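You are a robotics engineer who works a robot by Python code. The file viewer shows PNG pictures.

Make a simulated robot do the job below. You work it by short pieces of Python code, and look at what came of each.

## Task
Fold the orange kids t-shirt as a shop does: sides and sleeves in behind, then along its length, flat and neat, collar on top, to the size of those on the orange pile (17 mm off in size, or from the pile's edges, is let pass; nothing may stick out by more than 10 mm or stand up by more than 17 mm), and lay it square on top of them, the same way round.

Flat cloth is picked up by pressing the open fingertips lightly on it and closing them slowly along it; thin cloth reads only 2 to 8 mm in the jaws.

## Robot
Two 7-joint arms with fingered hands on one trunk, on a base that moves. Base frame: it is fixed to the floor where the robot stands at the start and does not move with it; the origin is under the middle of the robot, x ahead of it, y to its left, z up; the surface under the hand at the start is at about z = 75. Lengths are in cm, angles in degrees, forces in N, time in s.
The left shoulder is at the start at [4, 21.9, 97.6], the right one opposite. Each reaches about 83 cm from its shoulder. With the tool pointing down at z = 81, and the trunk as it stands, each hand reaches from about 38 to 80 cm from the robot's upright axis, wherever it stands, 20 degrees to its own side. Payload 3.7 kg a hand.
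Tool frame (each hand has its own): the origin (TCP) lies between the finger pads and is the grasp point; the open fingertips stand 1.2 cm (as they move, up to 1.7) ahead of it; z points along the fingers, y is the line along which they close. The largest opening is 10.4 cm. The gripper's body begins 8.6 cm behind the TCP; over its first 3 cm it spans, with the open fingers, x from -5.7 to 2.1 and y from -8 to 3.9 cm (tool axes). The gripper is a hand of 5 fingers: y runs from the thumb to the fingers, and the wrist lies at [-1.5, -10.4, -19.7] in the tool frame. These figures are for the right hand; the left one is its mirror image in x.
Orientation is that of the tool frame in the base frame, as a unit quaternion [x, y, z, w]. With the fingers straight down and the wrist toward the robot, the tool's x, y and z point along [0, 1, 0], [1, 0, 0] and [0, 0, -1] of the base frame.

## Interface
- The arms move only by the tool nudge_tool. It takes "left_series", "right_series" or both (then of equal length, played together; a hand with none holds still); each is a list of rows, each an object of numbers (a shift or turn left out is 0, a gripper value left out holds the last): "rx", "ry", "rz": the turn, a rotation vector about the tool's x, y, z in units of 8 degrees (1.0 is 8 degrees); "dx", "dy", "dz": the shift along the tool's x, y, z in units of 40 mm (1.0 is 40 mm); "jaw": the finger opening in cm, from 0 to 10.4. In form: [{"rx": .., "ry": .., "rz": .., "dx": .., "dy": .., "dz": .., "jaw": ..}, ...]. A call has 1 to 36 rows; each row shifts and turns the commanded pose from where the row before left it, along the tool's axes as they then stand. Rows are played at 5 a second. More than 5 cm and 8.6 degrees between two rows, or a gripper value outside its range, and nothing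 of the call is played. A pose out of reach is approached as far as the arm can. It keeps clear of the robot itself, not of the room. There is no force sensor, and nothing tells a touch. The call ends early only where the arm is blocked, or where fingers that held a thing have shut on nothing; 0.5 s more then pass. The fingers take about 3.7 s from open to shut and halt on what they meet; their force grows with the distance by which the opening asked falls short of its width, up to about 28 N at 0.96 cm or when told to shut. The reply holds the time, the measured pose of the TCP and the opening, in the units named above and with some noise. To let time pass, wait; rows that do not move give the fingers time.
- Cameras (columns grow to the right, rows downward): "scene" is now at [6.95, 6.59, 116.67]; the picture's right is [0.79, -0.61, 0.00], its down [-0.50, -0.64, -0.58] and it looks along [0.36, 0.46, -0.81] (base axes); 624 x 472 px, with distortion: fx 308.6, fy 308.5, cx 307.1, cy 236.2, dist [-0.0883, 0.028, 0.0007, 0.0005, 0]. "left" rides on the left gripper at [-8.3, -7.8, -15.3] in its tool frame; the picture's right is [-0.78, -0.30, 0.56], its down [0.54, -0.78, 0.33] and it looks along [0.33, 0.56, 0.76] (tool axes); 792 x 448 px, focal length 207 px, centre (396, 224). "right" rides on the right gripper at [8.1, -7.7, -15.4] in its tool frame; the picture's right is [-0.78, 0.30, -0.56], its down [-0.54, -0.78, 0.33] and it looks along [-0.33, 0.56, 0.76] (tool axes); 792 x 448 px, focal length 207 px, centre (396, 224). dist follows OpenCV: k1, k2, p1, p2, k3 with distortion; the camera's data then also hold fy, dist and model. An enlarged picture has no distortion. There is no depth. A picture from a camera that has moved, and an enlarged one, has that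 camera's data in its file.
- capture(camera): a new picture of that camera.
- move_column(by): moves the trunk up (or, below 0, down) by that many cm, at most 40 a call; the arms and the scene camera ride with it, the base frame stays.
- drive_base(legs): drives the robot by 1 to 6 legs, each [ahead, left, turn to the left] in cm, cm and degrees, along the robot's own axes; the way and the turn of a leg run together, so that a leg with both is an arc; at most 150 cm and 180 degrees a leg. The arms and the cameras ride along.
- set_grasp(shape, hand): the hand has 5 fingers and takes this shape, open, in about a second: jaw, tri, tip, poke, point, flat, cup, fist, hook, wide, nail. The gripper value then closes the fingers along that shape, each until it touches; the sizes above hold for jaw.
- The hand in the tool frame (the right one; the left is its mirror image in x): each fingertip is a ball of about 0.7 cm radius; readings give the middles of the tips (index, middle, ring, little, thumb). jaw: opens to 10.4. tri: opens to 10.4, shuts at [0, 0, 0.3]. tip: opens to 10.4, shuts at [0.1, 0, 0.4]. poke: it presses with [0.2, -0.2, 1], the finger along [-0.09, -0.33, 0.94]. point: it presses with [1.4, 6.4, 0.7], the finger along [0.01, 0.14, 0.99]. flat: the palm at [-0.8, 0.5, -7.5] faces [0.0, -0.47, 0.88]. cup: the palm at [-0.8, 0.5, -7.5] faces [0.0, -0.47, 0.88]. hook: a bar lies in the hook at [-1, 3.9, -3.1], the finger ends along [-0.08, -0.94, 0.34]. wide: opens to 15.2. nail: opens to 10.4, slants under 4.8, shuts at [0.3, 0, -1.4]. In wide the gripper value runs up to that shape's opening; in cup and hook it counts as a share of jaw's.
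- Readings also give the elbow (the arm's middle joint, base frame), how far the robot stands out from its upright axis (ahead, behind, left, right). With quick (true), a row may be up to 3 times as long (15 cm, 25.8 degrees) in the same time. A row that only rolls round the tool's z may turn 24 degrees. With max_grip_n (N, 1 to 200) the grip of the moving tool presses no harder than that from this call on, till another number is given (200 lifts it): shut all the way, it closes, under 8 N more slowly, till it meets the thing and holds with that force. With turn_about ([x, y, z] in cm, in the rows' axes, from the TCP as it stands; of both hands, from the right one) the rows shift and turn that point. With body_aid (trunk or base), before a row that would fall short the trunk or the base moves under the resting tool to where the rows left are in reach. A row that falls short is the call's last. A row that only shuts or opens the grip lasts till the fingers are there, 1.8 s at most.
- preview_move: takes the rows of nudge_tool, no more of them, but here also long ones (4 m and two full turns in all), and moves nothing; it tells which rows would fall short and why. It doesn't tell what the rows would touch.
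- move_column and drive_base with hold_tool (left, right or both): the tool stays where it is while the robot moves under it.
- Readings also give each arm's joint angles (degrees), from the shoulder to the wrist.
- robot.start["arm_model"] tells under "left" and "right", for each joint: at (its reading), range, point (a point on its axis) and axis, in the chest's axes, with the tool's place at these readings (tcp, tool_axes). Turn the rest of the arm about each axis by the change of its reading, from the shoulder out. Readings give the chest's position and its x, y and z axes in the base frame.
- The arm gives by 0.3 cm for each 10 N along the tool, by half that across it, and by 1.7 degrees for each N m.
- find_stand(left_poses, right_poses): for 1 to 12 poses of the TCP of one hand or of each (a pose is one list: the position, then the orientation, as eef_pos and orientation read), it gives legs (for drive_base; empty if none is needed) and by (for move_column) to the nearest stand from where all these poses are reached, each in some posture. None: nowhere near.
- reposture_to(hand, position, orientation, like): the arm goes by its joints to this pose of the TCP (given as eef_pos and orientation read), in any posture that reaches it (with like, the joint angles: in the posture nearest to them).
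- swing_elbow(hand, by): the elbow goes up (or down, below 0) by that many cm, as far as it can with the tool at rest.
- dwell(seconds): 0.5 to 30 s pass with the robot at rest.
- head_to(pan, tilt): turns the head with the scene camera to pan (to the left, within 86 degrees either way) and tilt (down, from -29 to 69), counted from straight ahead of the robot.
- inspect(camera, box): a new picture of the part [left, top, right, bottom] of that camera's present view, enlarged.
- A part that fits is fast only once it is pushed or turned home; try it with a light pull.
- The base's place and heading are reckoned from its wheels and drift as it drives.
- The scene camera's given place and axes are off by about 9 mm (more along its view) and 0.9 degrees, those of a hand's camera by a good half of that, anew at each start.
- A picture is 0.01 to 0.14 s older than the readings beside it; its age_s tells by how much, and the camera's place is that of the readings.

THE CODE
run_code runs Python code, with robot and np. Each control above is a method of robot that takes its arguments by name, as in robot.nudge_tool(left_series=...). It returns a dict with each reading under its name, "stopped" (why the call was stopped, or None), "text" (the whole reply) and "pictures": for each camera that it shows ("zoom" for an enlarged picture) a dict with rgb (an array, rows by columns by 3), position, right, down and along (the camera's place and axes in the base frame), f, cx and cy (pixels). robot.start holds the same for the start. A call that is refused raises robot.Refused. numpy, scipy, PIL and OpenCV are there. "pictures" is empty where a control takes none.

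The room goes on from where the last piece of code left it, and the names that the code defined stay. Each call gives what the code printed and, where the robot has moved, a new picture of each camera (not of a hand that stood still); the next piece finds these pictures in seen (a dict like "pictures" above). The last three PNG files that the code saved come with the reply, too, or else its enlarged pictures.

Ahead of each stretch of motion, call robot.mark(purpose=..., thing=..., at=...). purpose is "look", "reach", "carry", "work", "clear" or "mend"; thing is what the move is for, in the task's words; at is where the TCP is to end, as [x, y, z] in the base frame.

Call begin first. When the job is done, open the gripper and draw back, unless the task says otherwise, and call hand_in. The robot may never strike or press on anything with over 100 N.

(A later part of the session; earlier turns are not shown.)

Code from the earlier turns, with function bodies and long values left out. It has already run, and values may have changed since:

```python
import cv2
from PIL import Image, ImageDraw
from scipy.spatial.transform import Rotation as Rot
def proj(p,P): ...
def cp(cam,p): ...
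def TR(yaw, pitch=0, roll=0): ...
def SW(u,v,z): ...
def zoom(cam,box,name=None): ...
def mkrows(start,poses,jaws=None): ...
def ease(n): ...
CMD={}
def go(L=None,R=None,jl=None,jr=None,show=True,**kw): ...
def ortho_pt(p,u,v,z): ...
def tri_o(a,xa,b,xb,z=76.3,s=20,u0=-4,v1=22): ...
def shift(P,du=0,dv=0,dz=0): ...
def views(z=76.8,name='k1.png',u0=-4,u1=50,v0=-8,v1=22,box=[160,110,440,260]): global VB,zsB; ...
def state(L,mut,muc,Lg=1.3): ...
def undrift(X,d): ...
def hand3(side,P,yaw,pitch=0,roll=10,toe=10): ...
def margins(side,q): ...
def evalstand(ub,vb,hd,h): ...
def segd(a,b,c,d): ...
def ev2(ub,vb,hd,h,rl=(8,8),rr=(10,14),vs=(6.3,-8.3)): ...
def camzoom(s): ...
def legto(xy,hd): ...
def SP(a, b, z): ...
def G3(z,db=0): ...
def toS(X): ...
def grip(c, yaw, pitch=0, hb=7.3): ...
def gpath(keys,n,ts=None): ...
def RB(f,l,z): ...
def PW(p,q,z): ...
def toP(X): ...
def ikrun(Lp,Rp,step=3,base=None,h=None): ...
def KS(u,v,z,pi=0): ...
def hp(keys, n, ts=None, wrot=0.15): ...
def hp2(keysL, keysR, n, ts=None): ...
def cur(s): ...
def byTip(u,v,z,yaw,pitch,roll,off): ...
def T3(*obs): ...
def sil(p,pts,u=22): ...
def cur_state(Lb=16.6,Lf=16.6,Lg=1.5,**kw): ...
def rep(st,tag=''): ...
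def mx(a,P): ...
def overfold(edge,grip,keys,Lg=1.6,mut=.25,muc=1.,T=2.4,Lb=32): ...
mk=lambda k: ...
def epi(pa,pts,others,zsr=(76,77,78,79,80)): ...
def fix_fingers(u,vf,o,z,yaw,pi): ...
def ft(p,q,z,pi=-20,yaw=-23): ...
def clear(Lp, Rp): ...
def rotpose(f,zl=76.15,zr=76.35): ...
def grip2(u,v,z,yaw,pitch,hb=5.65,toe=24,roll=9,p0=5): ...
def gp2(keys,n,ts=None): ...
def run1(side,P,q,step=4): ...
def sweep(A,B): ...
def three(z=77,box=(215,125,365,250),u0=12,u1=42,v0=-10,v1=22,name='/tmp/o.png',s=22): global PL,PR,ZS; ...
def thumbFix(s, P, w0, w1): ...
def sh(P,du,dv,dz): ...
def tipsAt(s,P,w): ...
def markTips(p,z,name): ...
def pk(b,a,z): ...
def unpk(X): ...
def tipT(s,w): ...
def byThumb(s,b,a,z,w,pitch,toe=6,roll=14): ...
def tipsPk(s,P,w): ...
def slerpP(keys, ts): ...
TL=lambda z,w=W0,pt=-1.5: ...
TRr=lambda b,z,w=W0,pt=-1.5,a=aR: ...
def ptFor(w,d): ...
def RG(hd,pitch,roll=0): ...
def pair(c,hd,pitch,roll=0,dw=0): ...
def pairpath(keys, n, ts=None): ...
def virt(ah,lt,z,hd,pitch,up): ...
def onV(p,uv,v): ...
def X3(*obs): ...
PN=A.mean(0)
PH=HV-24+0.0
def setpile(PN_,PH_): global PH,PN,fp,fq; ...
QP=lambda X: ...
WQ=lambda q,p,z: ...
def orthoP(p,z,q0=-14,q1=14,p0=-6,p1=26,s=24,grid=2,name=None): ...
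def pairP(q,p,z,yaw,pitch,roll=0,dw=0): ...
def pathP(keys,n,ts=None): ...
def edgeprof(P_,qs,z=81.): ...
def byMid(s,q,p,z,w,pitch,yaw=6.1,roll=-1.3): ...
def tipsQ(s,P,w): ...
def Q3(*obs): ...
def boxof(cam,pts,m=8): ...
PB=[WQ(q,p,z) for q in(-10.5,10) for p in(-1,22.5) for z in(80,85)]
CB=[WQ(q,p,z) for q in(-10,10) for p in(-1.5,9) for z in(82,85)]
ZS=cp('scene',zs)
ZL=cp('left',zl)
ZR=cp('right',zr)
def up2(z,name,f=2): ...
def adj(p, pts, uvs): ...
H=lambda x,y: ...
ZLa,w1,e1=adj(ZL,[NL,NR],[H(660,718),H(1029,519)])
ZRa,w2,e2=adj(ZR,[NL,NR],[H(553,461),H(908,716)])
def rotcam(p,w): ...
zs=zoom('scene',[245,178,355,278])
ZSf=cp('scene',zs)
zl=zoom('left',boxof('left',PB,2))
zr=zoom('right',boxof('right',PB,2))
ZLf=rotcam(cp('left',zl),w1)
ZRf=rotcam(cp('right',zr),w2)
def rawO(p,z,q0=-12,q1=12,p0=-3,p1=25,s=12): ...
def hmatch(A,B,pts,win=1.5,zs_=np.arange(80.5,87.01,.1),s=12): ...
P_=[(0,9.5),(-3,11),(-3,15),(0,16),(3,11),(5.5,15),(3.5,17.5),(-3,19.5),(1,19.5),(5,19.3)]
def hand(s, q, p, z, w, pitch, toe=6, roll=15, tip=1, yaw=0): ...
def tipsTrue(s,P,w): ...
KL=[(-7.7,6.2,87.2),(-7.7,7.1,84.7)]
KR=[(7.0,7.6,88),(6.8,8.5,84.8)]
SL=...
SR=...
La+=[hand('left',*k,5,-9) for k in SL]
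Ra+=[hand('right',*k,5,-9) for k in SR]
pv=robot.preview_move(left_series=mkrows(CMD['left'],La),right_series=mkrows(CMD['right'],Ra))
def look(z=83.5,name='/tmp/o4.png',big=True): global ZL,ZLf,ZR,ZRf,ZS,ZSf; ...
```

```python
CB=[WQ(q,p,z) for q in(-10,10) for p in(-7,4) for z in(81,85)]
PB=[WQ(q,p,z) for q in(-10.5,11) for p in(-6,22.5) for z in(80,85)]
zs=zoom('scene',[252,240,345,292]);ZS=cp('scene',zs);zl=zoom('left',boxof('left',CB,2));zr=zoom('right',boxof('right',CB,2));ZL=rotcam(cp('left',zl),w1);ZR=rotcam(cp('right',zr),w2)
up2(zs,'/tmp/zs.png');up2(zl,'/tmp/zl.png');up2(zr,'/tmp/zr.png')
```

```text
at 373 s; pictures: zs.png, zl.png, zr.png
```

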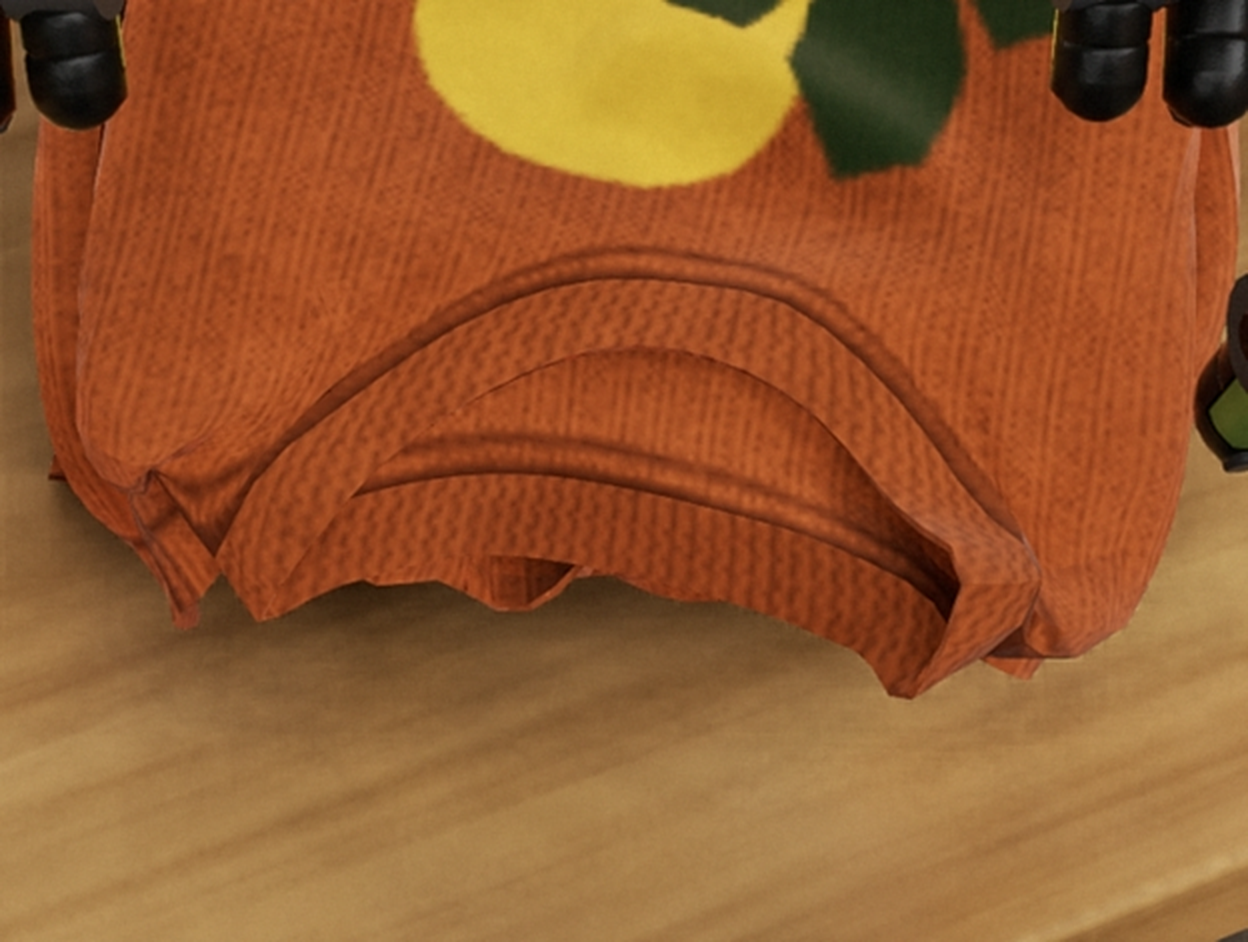

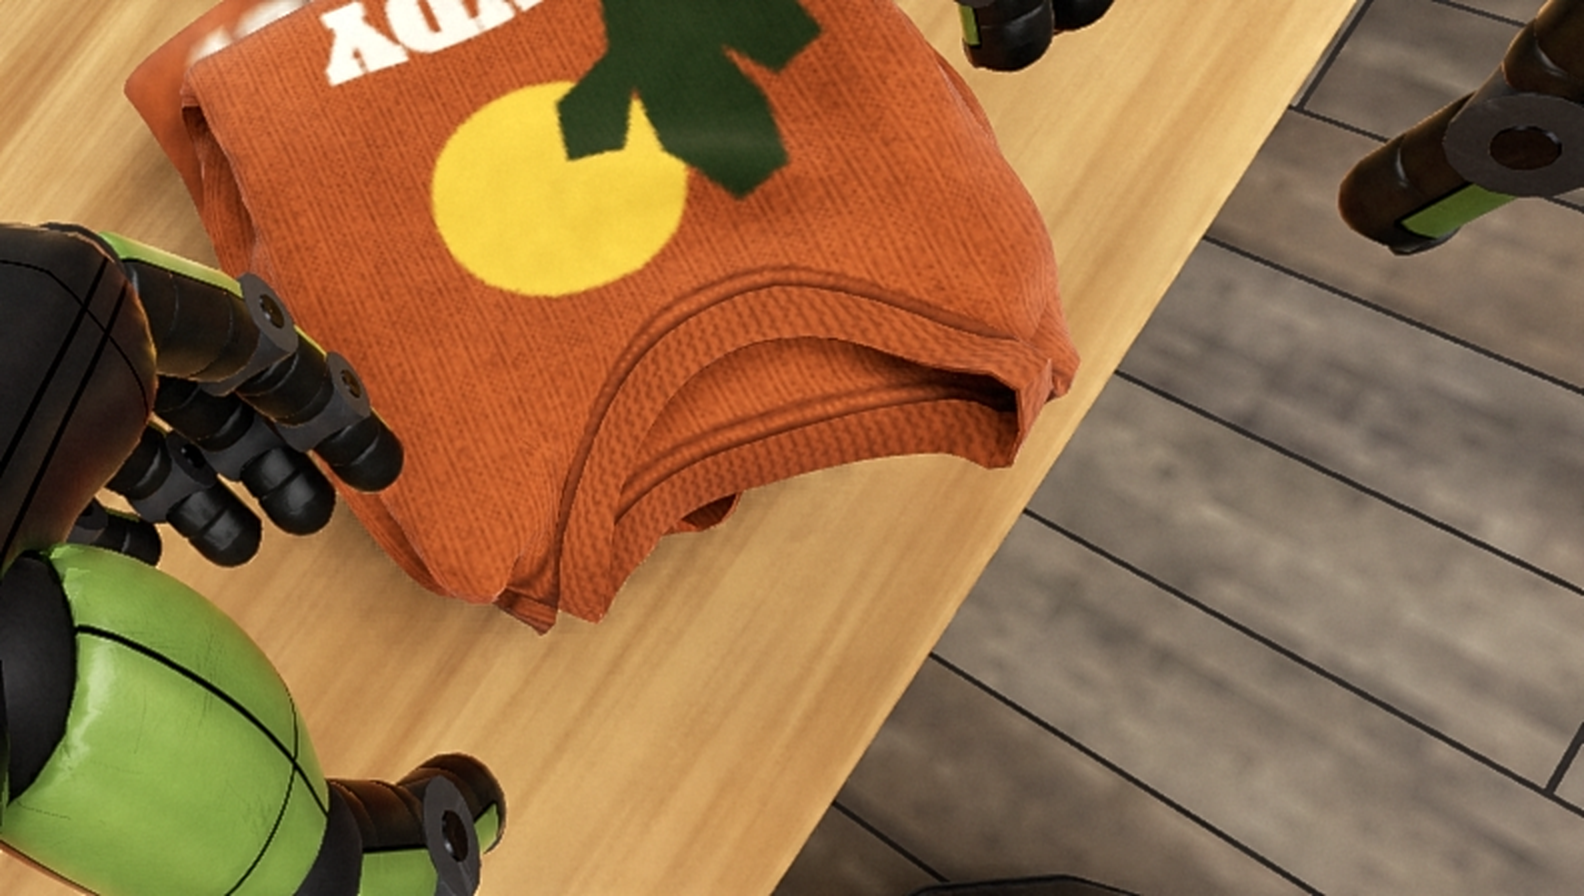

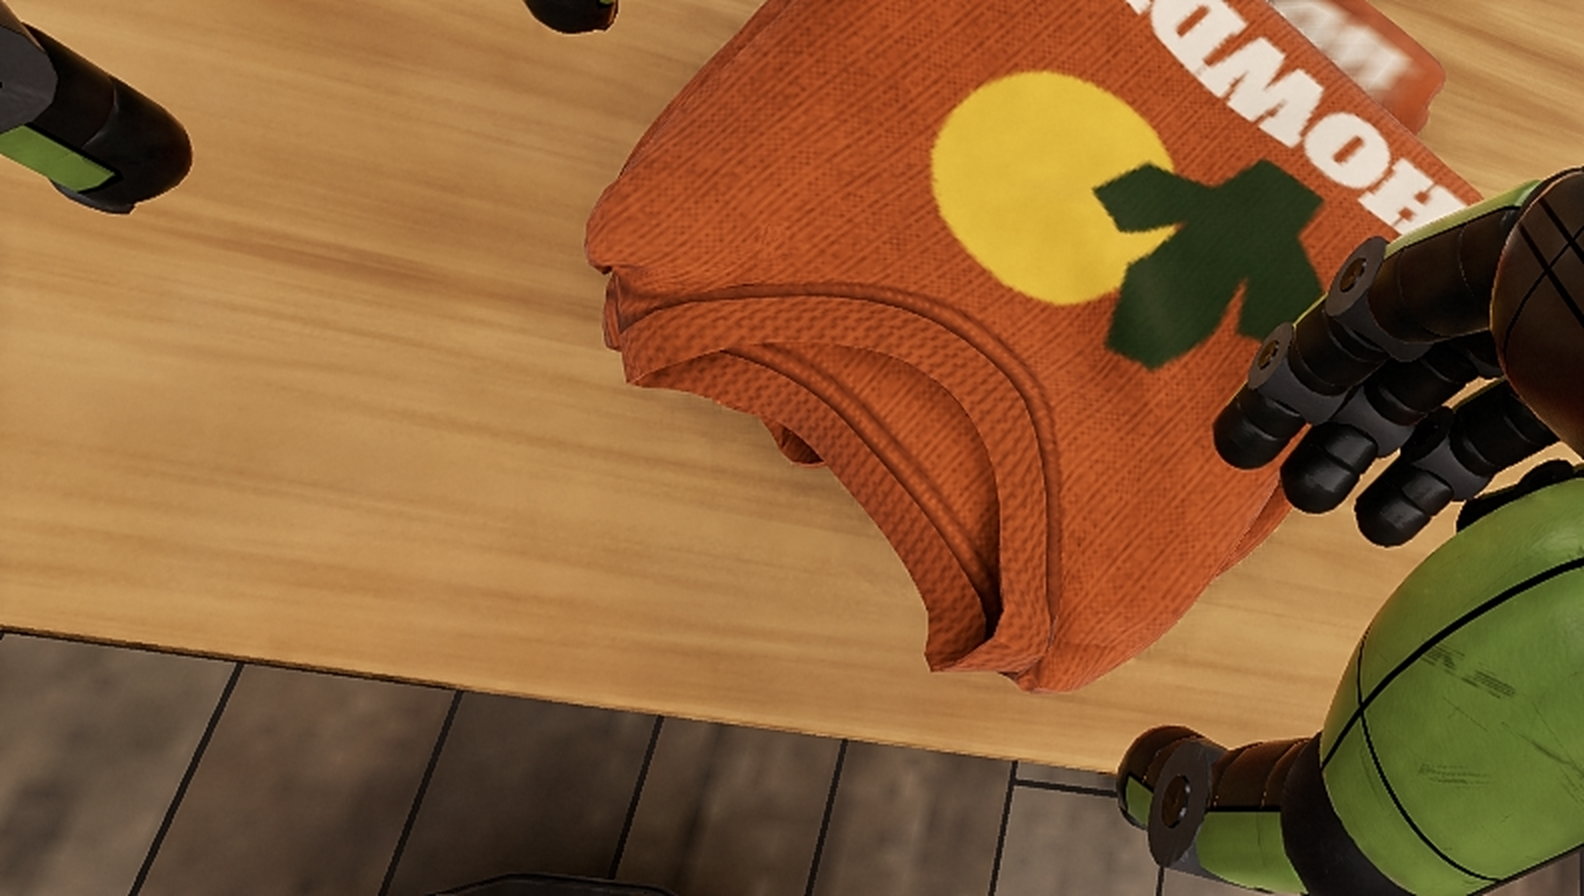

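```python
pts={'L neck pt':((263,620),(600,622),(632,384)),'R neck pt':((905,697),(1010,465),(932,671)),'hem L tongue':((186,628),(543,633),(608,347)),'L shoulder kink':((150,472),(503,594),(607,270)),
'mid ruffle':((515,611),(705,531),(808,465)),'R rib kink':((957,580),(1018,392),(997,630)),'R shoulder':((1085,657),(1079,365),(1070,692)),'cactus arm':((745,26),(628,148),(1173,228)),'cactus tip':((838,180),(740,199),(1152,369)),'front edge mid':((640,346),(770,339),(940,380))}
for k,(a,b,c) in pts.items(): print(k,Q3((ZS,H(*a)),(ZL,H(*b)),(ZR,H(*c))),Q3((ZL,H(*b)),(ZR,H(*c))))
zs=zoom('scene',[245,185,355,290]);ZSf=cp('scene',zs)
zl=zoom('left',boxof('left',PB,2));zr=zoom('right',boxof('right',PB,2));ZLf=rotcam(cp('left',zl),w1);ZRf=rotcam(cp('right',zr),w2)
Image.fromarray(np.hstack([orthoP(P,83,p0=-8,p1=24,s=23) for P in(ZSf,ZLf,ZRf)])).save('/tmp/o4.png')
```

```text
L neck pt (array([-5.11, -3.17, 81.19]), np.float64(2.6)) (array([-5.06, -3.19, 81.58]), np.float64(0.4))
R neck pt (array([ 4.73, -5.06, 82.03]), np.float64(3.5)) (array([ 4.66, -5.07, 82.58]), np.float64(1.0))
hem L tongue (array([-6.53, -2.53, 80.02]), np.float64(4.9)) (array([-6.46, -2.57, 80.65]), np.float64(0.1))
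L shoulder kink (array([-6.73, -1.62, 82.92]), np.float64(1.6)) (array([-6.69, -1.65, 83.09]), np.float64(0.9))
mid ruffle (array([-1.27, -2.1 , 79.26]), np.float64(2.7)) (array([-1.28, -2.05, 78.75]), np.float64(1.5))
R rib kink (array([ 5.46, -3.83, 83.35]), np.float64(3.7)) (array([ 5.35, -3.87, 83.92]), np.float64(1.0))
R shoulder (array([ 7.75, -3.78, 81.14]), np.float64(7.1)) (array([ 7.7 , -3.78, 81.78]), np.float64(0.5))
cactus arm (array([ 2.86,  8.2 , 81.7 ]), np.float64(11.4)) (array([ 3.03,  8.26, 81.82]), np.float64(10.5))
cactus tip (array([ 4.47,  4.86, 81.27]), np.float64(14.2)) (array([ 4.94,  5.44, 79.91]), np.float64(3.3))
front edge mid (array([ 1.16, -0.4 , 85.08]), np.float64(13.6)) (array([ 1.31, -0.53, 86.13]), np.float64(1.8))
at 373 s; pictures: o4.png
```

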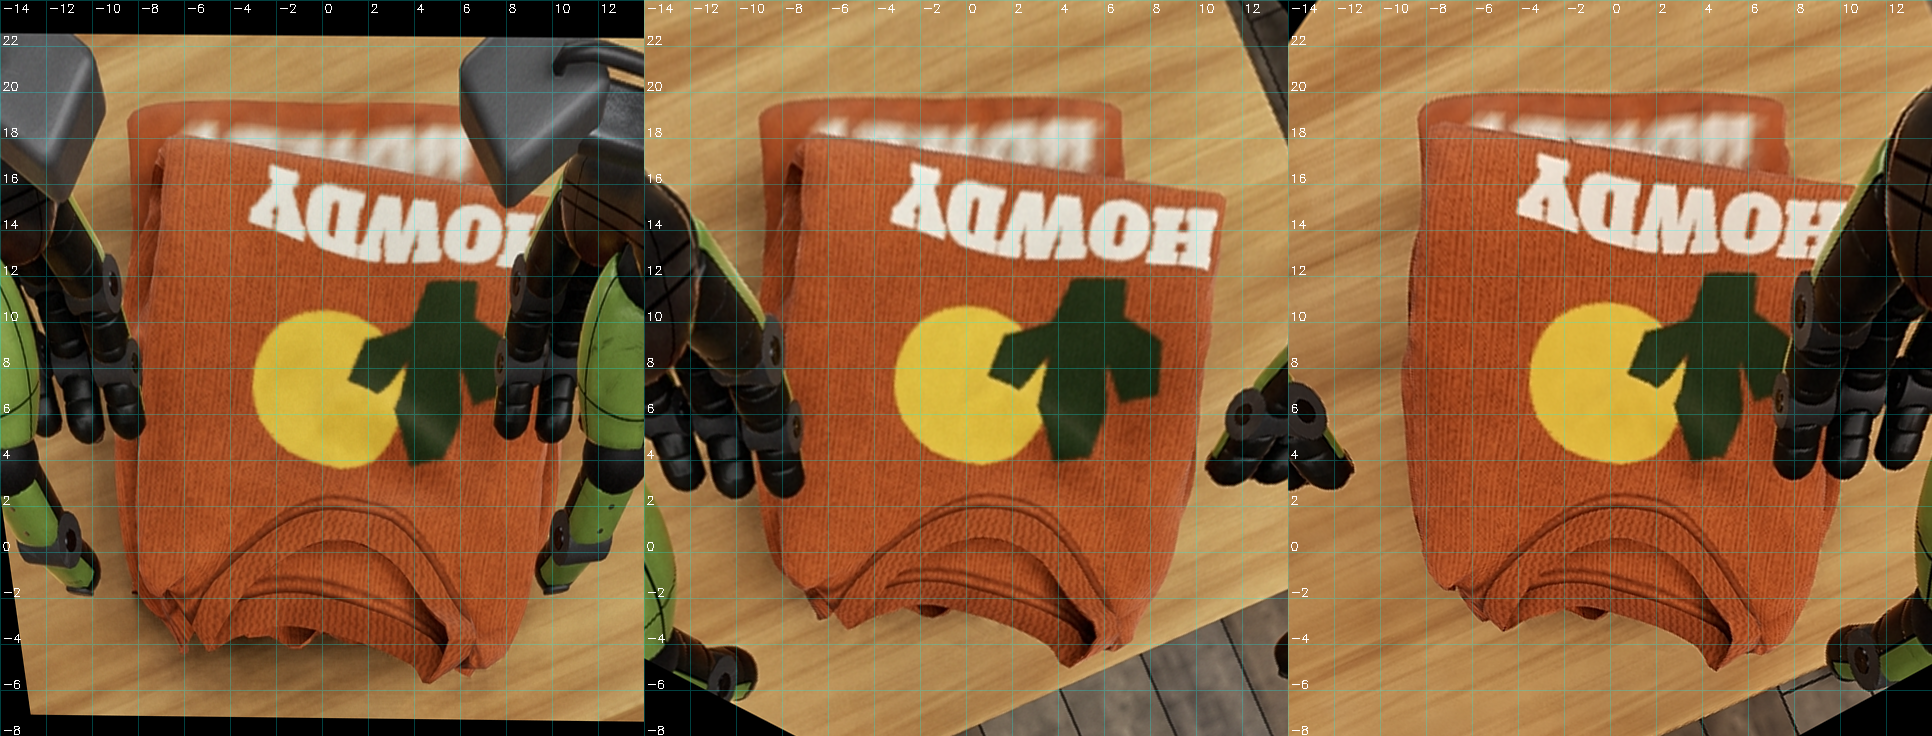

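```python
RB_=.45
def sideP(s,cq,cp_,rot,half,z,w=6.2,toe=-3,roll=10,ymid=-.2,pitch=0):
    # thumb and index stand on a line beside the packet (centre cq,cp_; turned rot to the left), at 'half' from its axis
    sg=1 if s=='right' else -1;c,s_=np.cos(np.radians(rot)),np.sin(np.radians(rot));x=sg*half
    Rm=TR(PH+rot+sg*toe,pitch,sg*roll);T=tipT(s,w);m=(T[0]+T[4])/2
    return (WQ(cq+x*c-ymid*s_-(RB_ if s=='right' else 0),cp_+x*s_+ymid*c,z)-Rm@m,Rm)
c0=(1.0,6.4,-6.0)
La=slerpP([CMD['left'],sideP('left',*c0,11.3,87),sideP('left',*c0,11.5,82.25)],ease(8))
Ra=slerpP([CMD['right'],sideP('right',*c0,11.3,87),sideP('right',*c0,11.5,81.9)],ease(8))
print(mx(CMD['left'],La),mx(CMD['right'],Ra),clear(La,Ra),clear([sideP('left',*c0,9,82)],[sideP('right',*c0,9,82)]))
print(tipsTrue('left',La[-1],6.2).round(1).tolist(),tipsTrue('right',Ra[-1],6.2).round(1).tolist())
pv=robot.preview_move(left_series=mkrows(CMD['left'],La),right_series=mkrows(CMD['right'],Ra));print(pv['text'][:30]);assert pv['text'].startswith('every')
J=[5.5,6]+[6.2]*6
robot.mark(purpose='mend',thing='orange kids t-shirt (slid on the pile: square it between both hands)',at=[float(x) for x in sideP('right',-.3,11,0,9.1,82.2)[0]])
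r=go(La,Ra,J,J,show=False)
zs=zoom('scene',[225,175,375,295]);a=markTips(cp('scene',zs),zs,None);Image.fromarray(a).resize((1248,942),Image.LANCZOS).save('/tmp/a.png')
zl=zoom('left',[300,60,700,400],'/tmp/zl.png');zr=zoom('right',[90,40,490,400],'/tmp/zr.png')
```

```text
(np.float64(2.83), np.float64(3.02)) (np.float64(2.43), np.float64(5.51)) [10.3 15.8 16.  11.6] [ 6.7 12.6 12.9 13. ]
[[-10.0, 11.2, 82.3], [-11.6, 11.4, 82.0], [-13.3, 11.5, 82.0], [-15.0, 11.7, 83.0], [-11.0, 3.6, 82.2]] [[12.7, 8.8, 81.9], [14.4, 8.6, 81.6], [16.0, 8.4, 81.7], [17.7, 8.2, 82.6], [12.1, 1.2, 81.9]]
every row is in reach
left fin
left uvz [ 61.76 -10.55  82.4 ] err [ 0.1   0.09 -0.14] [ 0.03 -0.13 -0.12] open 6.1
right uvz [ 82.25 -21.68  82.1 ] err [ 0.12  0.03 -0.09] [ 0.1  -0.1  -0.14] open 6.18
at 375 s; pictures: scene, right, left, a.png, zl.png, zr.png
```

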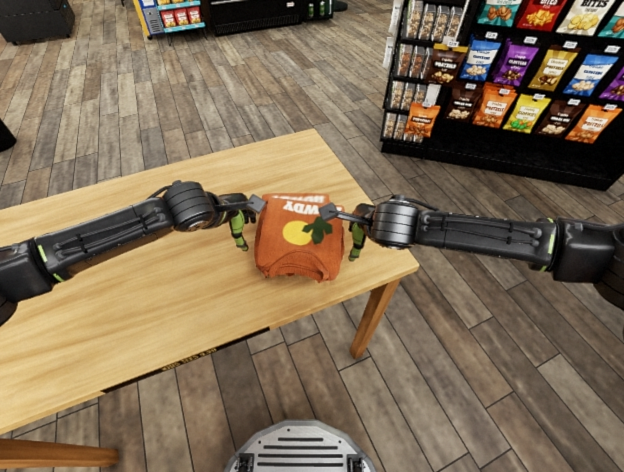

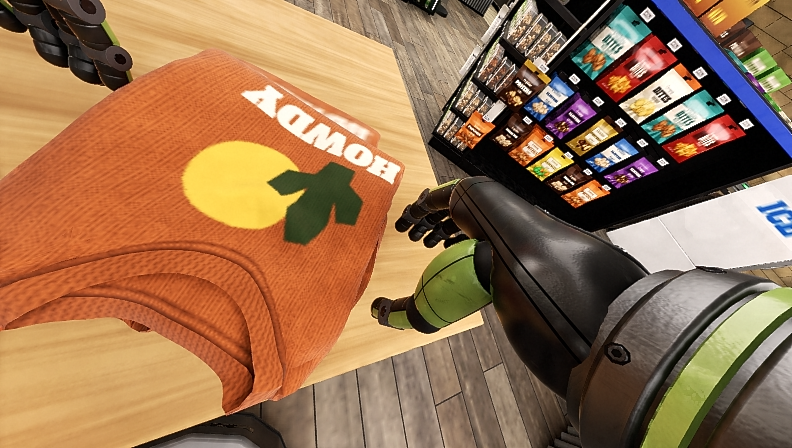

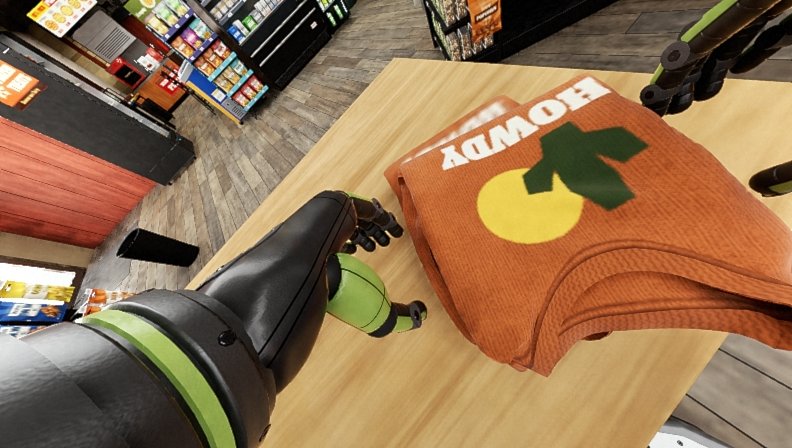

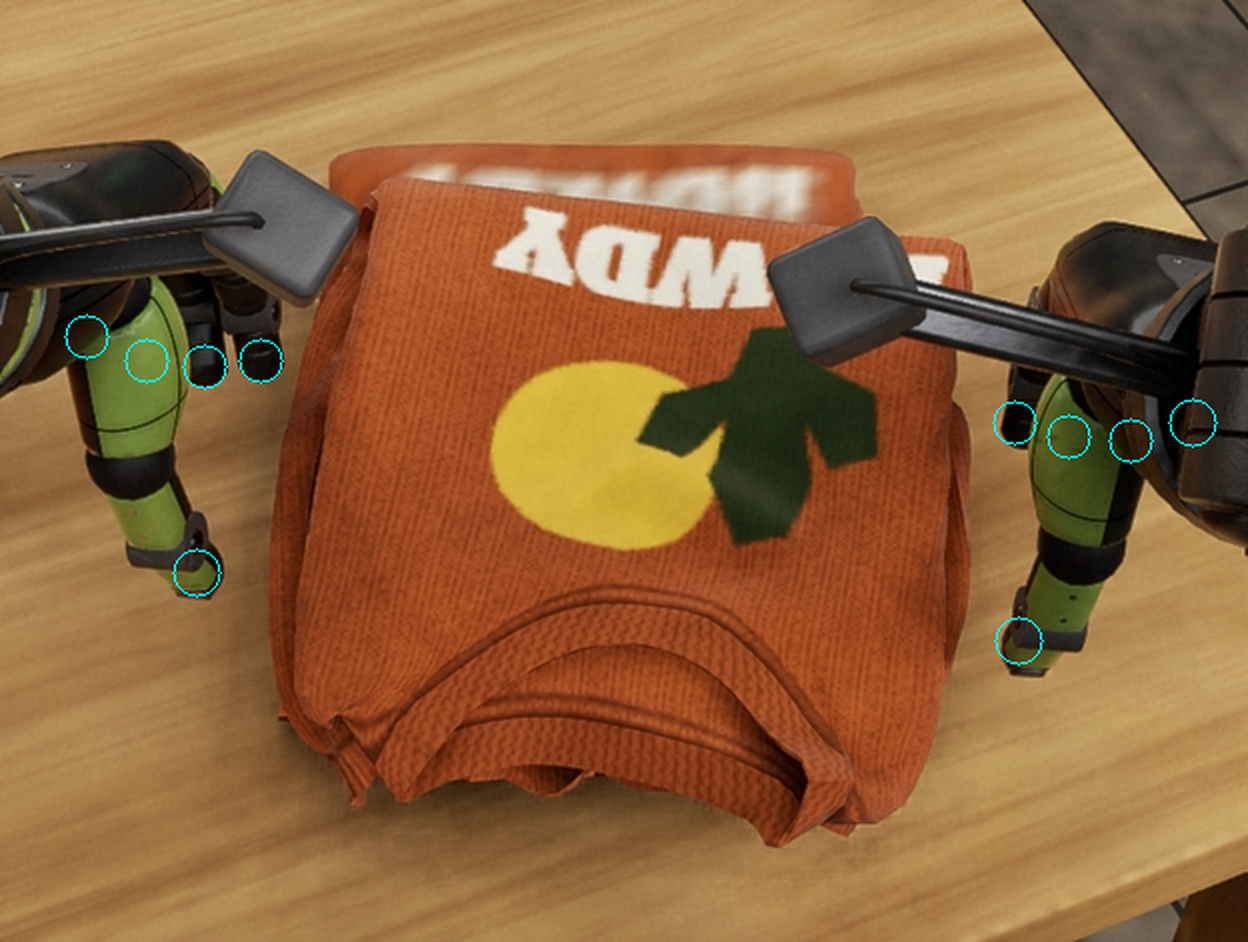

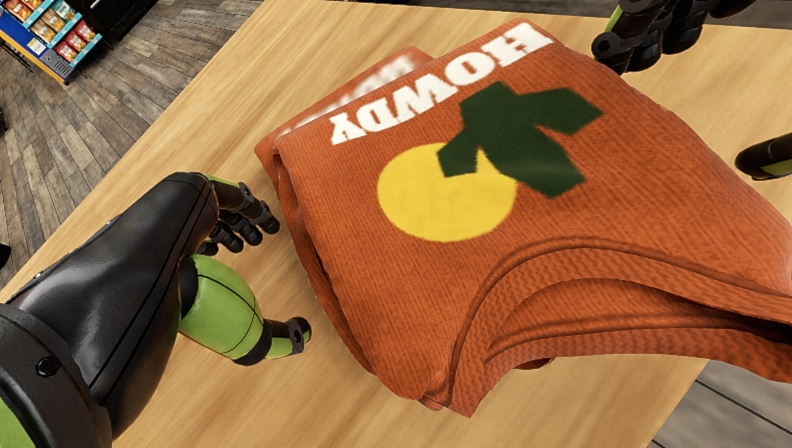

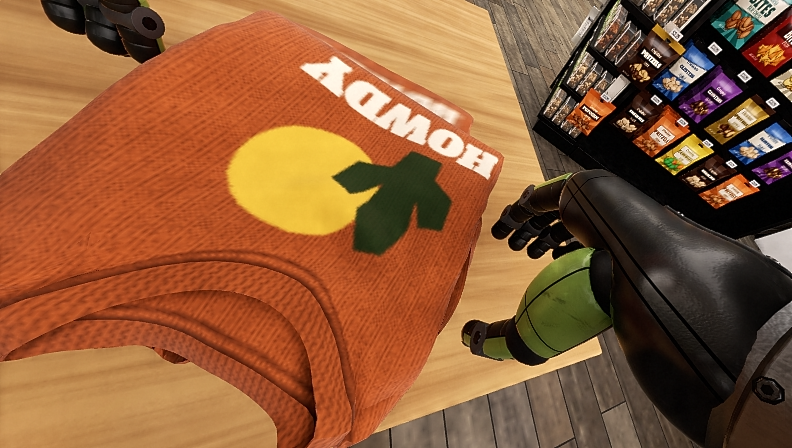

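```python
RB_=.25
def both(c,half,zL,zR,wL=5.2,wR=4.6): return sideP('left',*c,half,zL,wL,-3,5,-.5),sideP('right',*c,half,zR,wR,-4,12,.5)
cT=(-.3,11.0,.5);mix=lambda t:tuple(np.array(c0)*(1-t)+np.array(cT)*t)
S=[both(c0,11.1,82.35,81.95,5.8,5.6),both(c0,10.6,82.45,82.0,5.4,5.0),both(c0,10.0,82.5,82.0),both(c0,9.45,82.5,82.0),both(c0,9.1,82.5,82.05),both(mix(.08),9.0,82.5,82.1),both(mix(.22),9.0,82.5,82.15),both(mix(.38),9.0,82.5,82.25),both(mix(.5),9.0,82.5,82.3)]
La=[x[0] for x in S];Ra=[x[1] for x in S];JL=[5.8,5.4]+[5.2]*7;JR=[5.6,5.0]+[4.6]*7
print(mx(CMD['left'],La),mx(CMD['right'],Ra),clear(La,Ra))
for i in(4,8): print(tipsQ('left',La[i],5.2).round(1).tolist(),(tipsQ('right',Ra[i],4.6)+[RB_,0,0]).round(1).tolist())
r=go(La,Ra,JL,JR,show=False)
zs=zoom('scene',[225,170,375,290]);ZSf=cp('scene',zs);up2(zs,'/tmp/a.png')
Image.fromarray(np.hstack([orthoP(ZSf,83,p0=-8,p1=24,s=23),orthoP(ZSf,80.7,p0=-8,p1=24,s=23)])).save('/tmp/o4.png')
```

```text
(np.float64(0.6), np.float64(5.0)) (np.float64(0.93), np.float64(2.24)) [ 6.  11.6 12.5 13.1]
[[-7.6, 10.1, 82.5], [-9.3, 10.3, 82.3], [-11.0, 10.5, 82.5], [-12.6, 10.6, 83.6], [-8.6, 3.6, 82.5]] [[10.3, 9.0, 82.1], [12.0, 8.7, 81.7], [13.6, 8.5, 81.7], [15.4, 8.3, 82.6], [9.9, 2.9, 82.0]]
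[[-8.4, 11.9, 82.5], [-10.1, 12.0, 82.3], [-11.7, 12.1, 82.5], [-13.3, 12.1, 83.6], [-9.0, 5.3, 82.5]] [[9.4, 11.8, 82.3], [11.1, 11.7, 82.0], [12.7, 11.5, 82.0], [14.5, 11.4, 82.9], [9.3, 5.7, 82.3]]
left uvz [ 63.93 -10.13  82.76] err [ 0.11  0.06 -0.06] [-0.14 -0.16 -0.16] open 5.16
right uvz [ 81.04 -17.14  82.61] err [0.07 0.05 0.03] [-0.    0.22  0.17] open 3.48
at 378 s; pictures: scene, right, left, a.png, o4.png
```

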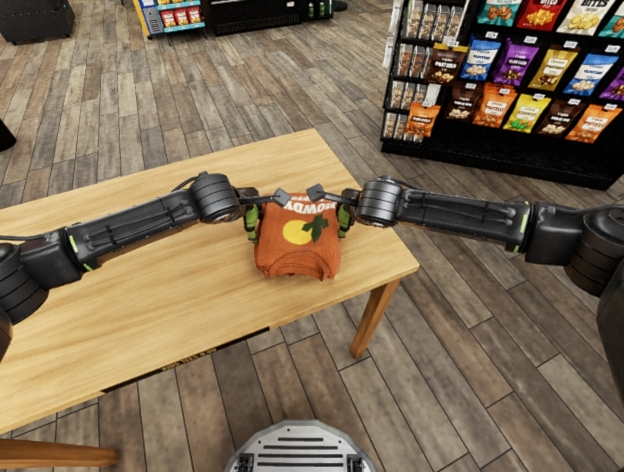

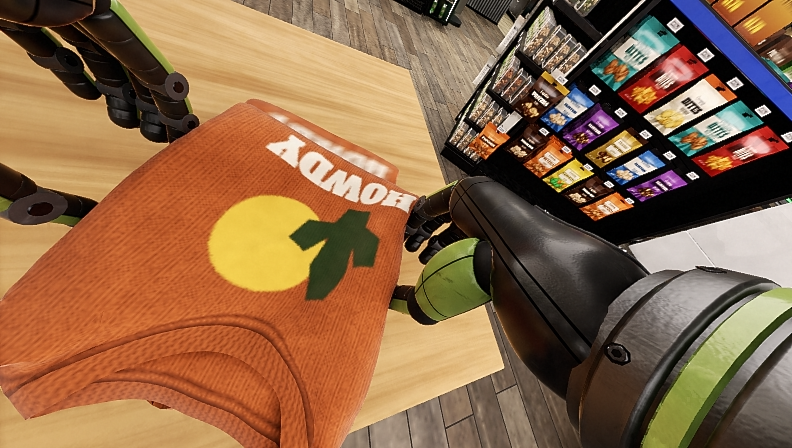

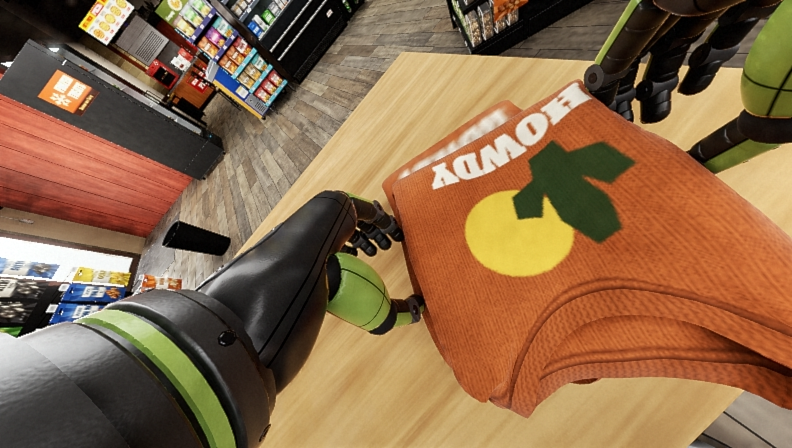

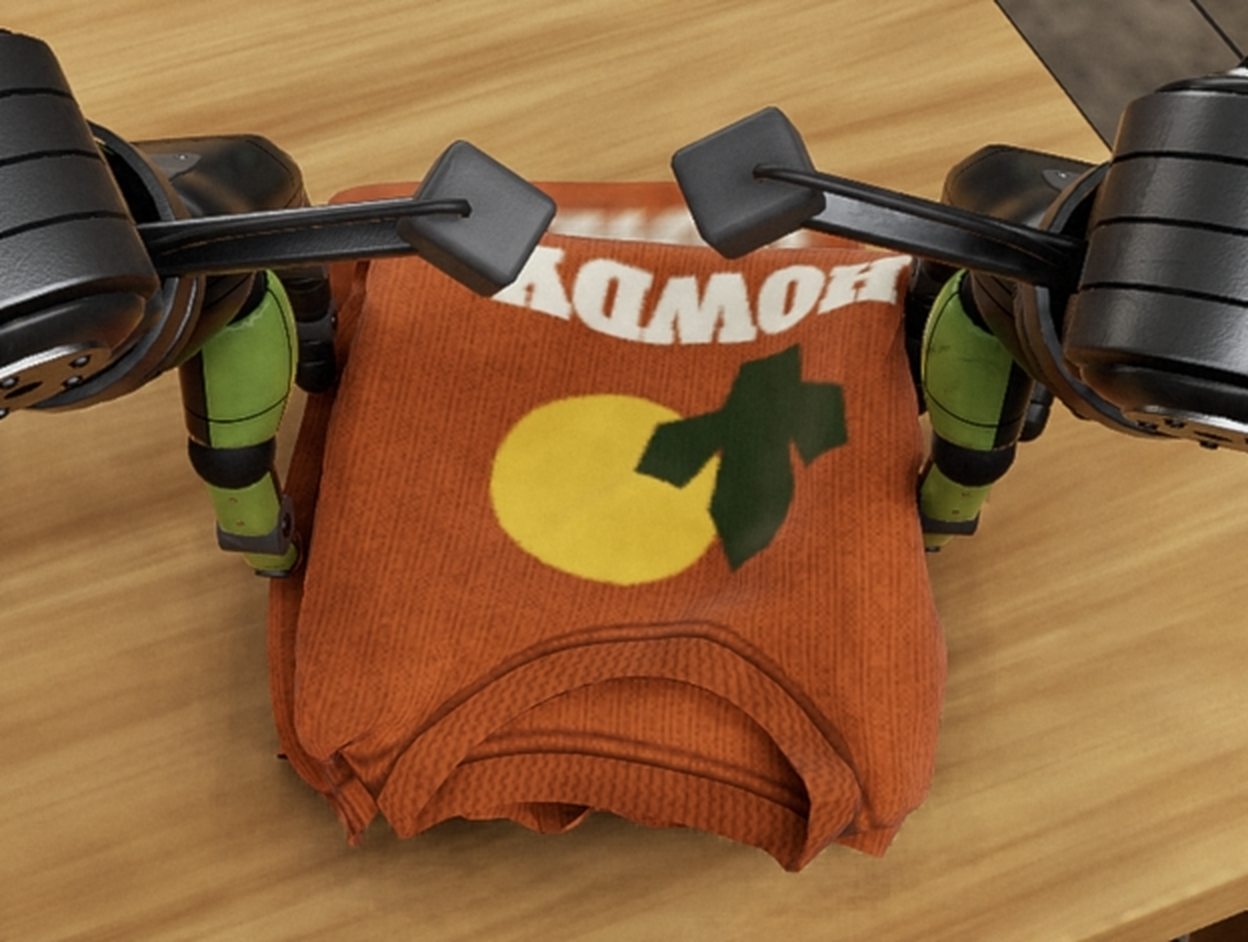

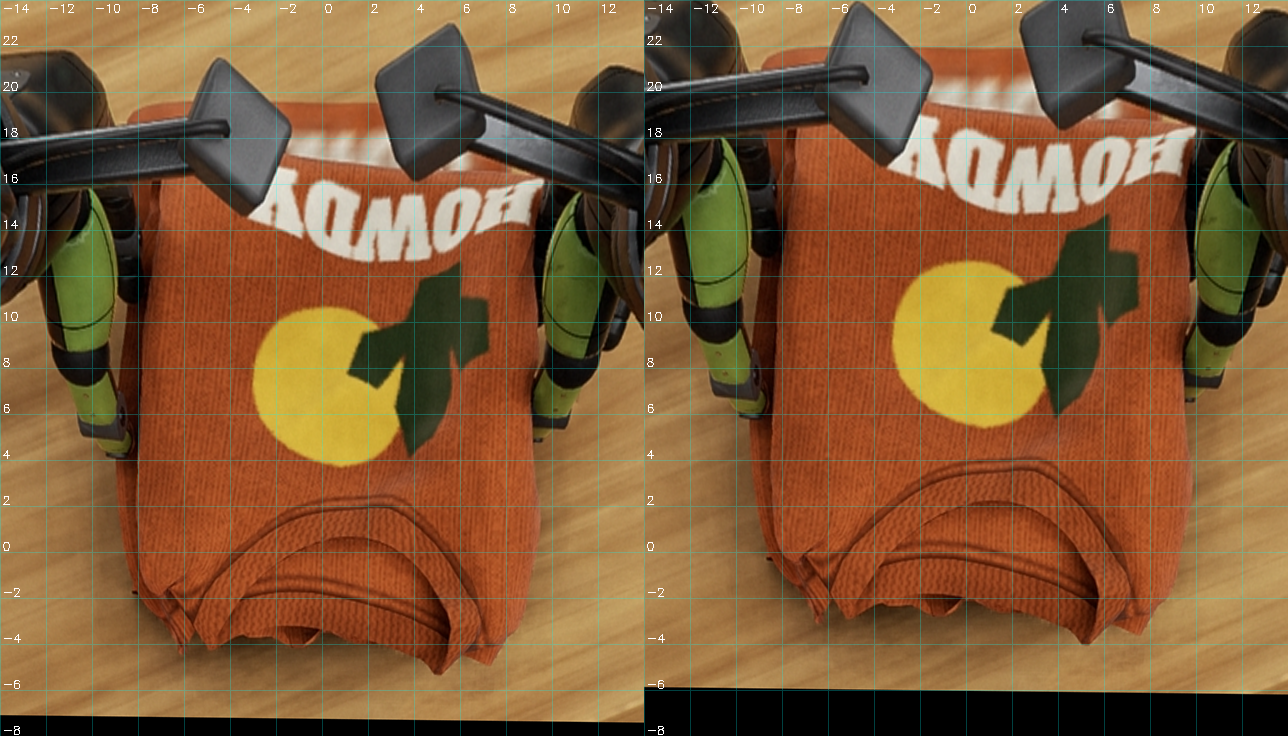

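```python
cm=mix(.5)
def handT(s,q,p,z,w,pitch,toe=6,roll=15,yaw=0,tip=4):
    sg=1 if s=='right' else -1
    Rm=RG(PH+yaw,pitch)@TR(sg*toe,0,sg*roll);return (WQ(q-(RB_ if s=='right' else 0),p,z)-Rm@tipT(s,w)[tip],Rm)
out1=both(cm,10.2,82.6,82.4);out2=both(cm,11.2,83.6,83.4);out3=both((cm[0],cm[1]-1.5,cm[2]),11.8,86.5,86.5)
PRE_L=handT('left',-6.3,-7.5,79.3,6.5,56,yaw=-6);PRE_R=handT('right',6.3,-9.0,79.3,6.5,56,yaw=-6)
mL=handT('left',-10,-2.5,86,6,22,2,10,yaw=-4);mR=handT('right',10.5,-3.5,86,6,22,2,13,yaw=-4)
m2L=handT('left',-7.5,-7,82.5,6.5,45,5,14,yaw=-6);m2R=handT('right',7.6,-8.5,82.5,6.5,45,5,14,yaw=-6)
ts=np.r_[.02,.05,.1,np.linspace(.16,.94,11),.98,1]
La=slerpP([CMD['left'],out1[0],out2[0],out3[0],mL,m2L,PRE_L],ts);Ra=slerpP([CMD['right'],out1[1],out2[1],out3[1],mR,m2R,PRE_R],ts)
print(mx(CMD['left'],La),mx(CMD['right'],Ra),clear(La,Ra))
for l_,r_ in list(zip(La,Ra))[::2]: print(tipsQ('left',l_,6)[[0,1,4]].round(1).tolist(),tipsQ('right',r_,6)[[0,1,4]].round(1).tolist())
ikrun(La,Ra,4)
pv=robot.preview_move(left_series=mkrows(CMD['left'],La),right_series=mkrows(CMD['right'],Ra));print(pv['text'][:300])
```

```text
(np.float64(1.9), np.float64(7.61)) (np.float64(2.08), np.float64(7.14)) [ 5.5 11.3 11.7  6. ]
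[[-8.9, 12.4, 82.5], [-10.6, 12.4, 82.4], [-9.5, 4.9, 82.5]] [[9.8, 12.5, 82.3], [11.5, 12.3, 82.0], [9.5, 5.0, 82.3]]
[[-10.5, 12.5, 83.5], [-12.2, 12.5, 83.3], [-11.1, 5.0, 83.5]] [[11.4, 12.4, 83.4], [13.1, 12.3, 83.1], [11.2, 4.9, 83.4]]
[[-11.2, 11.0, 86.5], [-12.9, 11.1, 86.3], [-11.8, 3.6, 86.5]] [[12.1, 10.8, 86.5], [13.7, 10.7, 86.2], [11.8, 3.4, 86.5]]
[[-10.2, 8.1, 87.6], [-11.9, 8.2, 87.5], [-11.1, 0.7, 86.6]] [[11.4, 7.5, 87.7], [13.1, 7.5, 87.4], [11.4, 0.2, 86.6]]
[[-8.7, 4.4, 88.8], [-10.4, 4.7, 88.5], [-10.0, -2.4, 86.0]] [[9.9, 3.6, 88.8], [11.6, 3.7, 88.5], [10.3, -3.4, 86.0]]
[[-7.1, 0.9, 88.8], [-8.8, 1.4, 88.6], [-8.8, -5.1, 84.7]] [[8.4, -0.1, 88.8], [10.0, 0.1, 88.6], [8.9, -6.3, 84.7]]
[[-5.6, -2.0, 87.8], [-7.2, -1.4, 87.7], [-7.4, -6.9, 82.5]] [[6.6, -3.1, 87.9], [8.3, -2.9, 87.7], [7.3, -8.4, 82.6]]
[[-4.6, -3.3, 86.0], [-6.2, -2.7, 86.0], [-6.4, -7.4, 80.0]] [[5.3, -4.5, 86.0], [7.0, -4.2, 86.0], [6.2, -8.8, 80.0]]
[ 64.  36. -77.  95.  38. -67.  66.] [ 77.  37. -96.  96.  42. -56.  85.] 0.0 arms 23.6 cams 11.1
[ 56.  46. -77. 118.  16. -65.  79.] [ 71.  45. -97. 119.  14. -65. 100.] 0.01 arms 21.5 cams 11.1
[ 35.  49. -80. 125. -37. -57.  97.] [  55.   40. -107.  126.  -34.  -84.  109.] 0.01 arms 15.8 cams 8.2
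[ 26.  44. -85. 112. -74. -58. 116.] [  46.   32. -115.  112.  -60.  -91.  115.] 0.0 arms 11.8 cams 5.5
every row is in reach
left fingertips at the last pose, as now bent (base frame): [[34.7, -11.5, 85.3], [35.5, -10.0, 85.2], [36.2, -8.4, 85.3], [36.2, -6.6, 86.0], [31.5, -9.2, 79.8]]
right fingertips at the last pose, as now bent (base frame): [[31.3, -20.8, 84.5], [31.4, -22.5, 84.5], [30.8, -24.
at 378 s; pictures: scene
```

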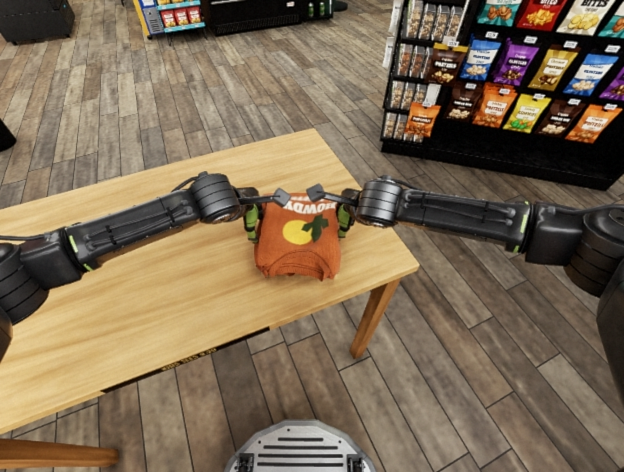

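```python
J=[None,None,None,5.6,6,6.3]+[6.5]*(len(La)-6)
robot.mark(purpose='reach',thing='orange kids t-shirt (overhanging collar end)',at=[float(x) for x in PRE_R[0]])
r=go(La,Ra,J,J,show=False)
zs=zoom('scene',[235,180,365,300]);ZSf=cp('scene',zs);up2(zs,'/tmp/a.png')
zl=zoom('left',[330,120,680,360]);zr=zoom('right',[110,110,460,350]);ZL=cp('left',zl);ZR=cp('right',zr);up2(zl,'/tmp/zl.png');up2(zr,'/tmp/zr.png')
```

```text
left uvz [ 61.38 -24.51  82.72] err [ 0.09  0.15 -0.05] [-0.04 -0.14 -0.07] open 6.45
right uvz [ 71.71 -30.36  82.82] err [0.04 0.06 0.05] [0.01 0.2  0.05] open 6.48
at 381 s; pictures: scene, right, left, a.png, zl.png, zr.png
```

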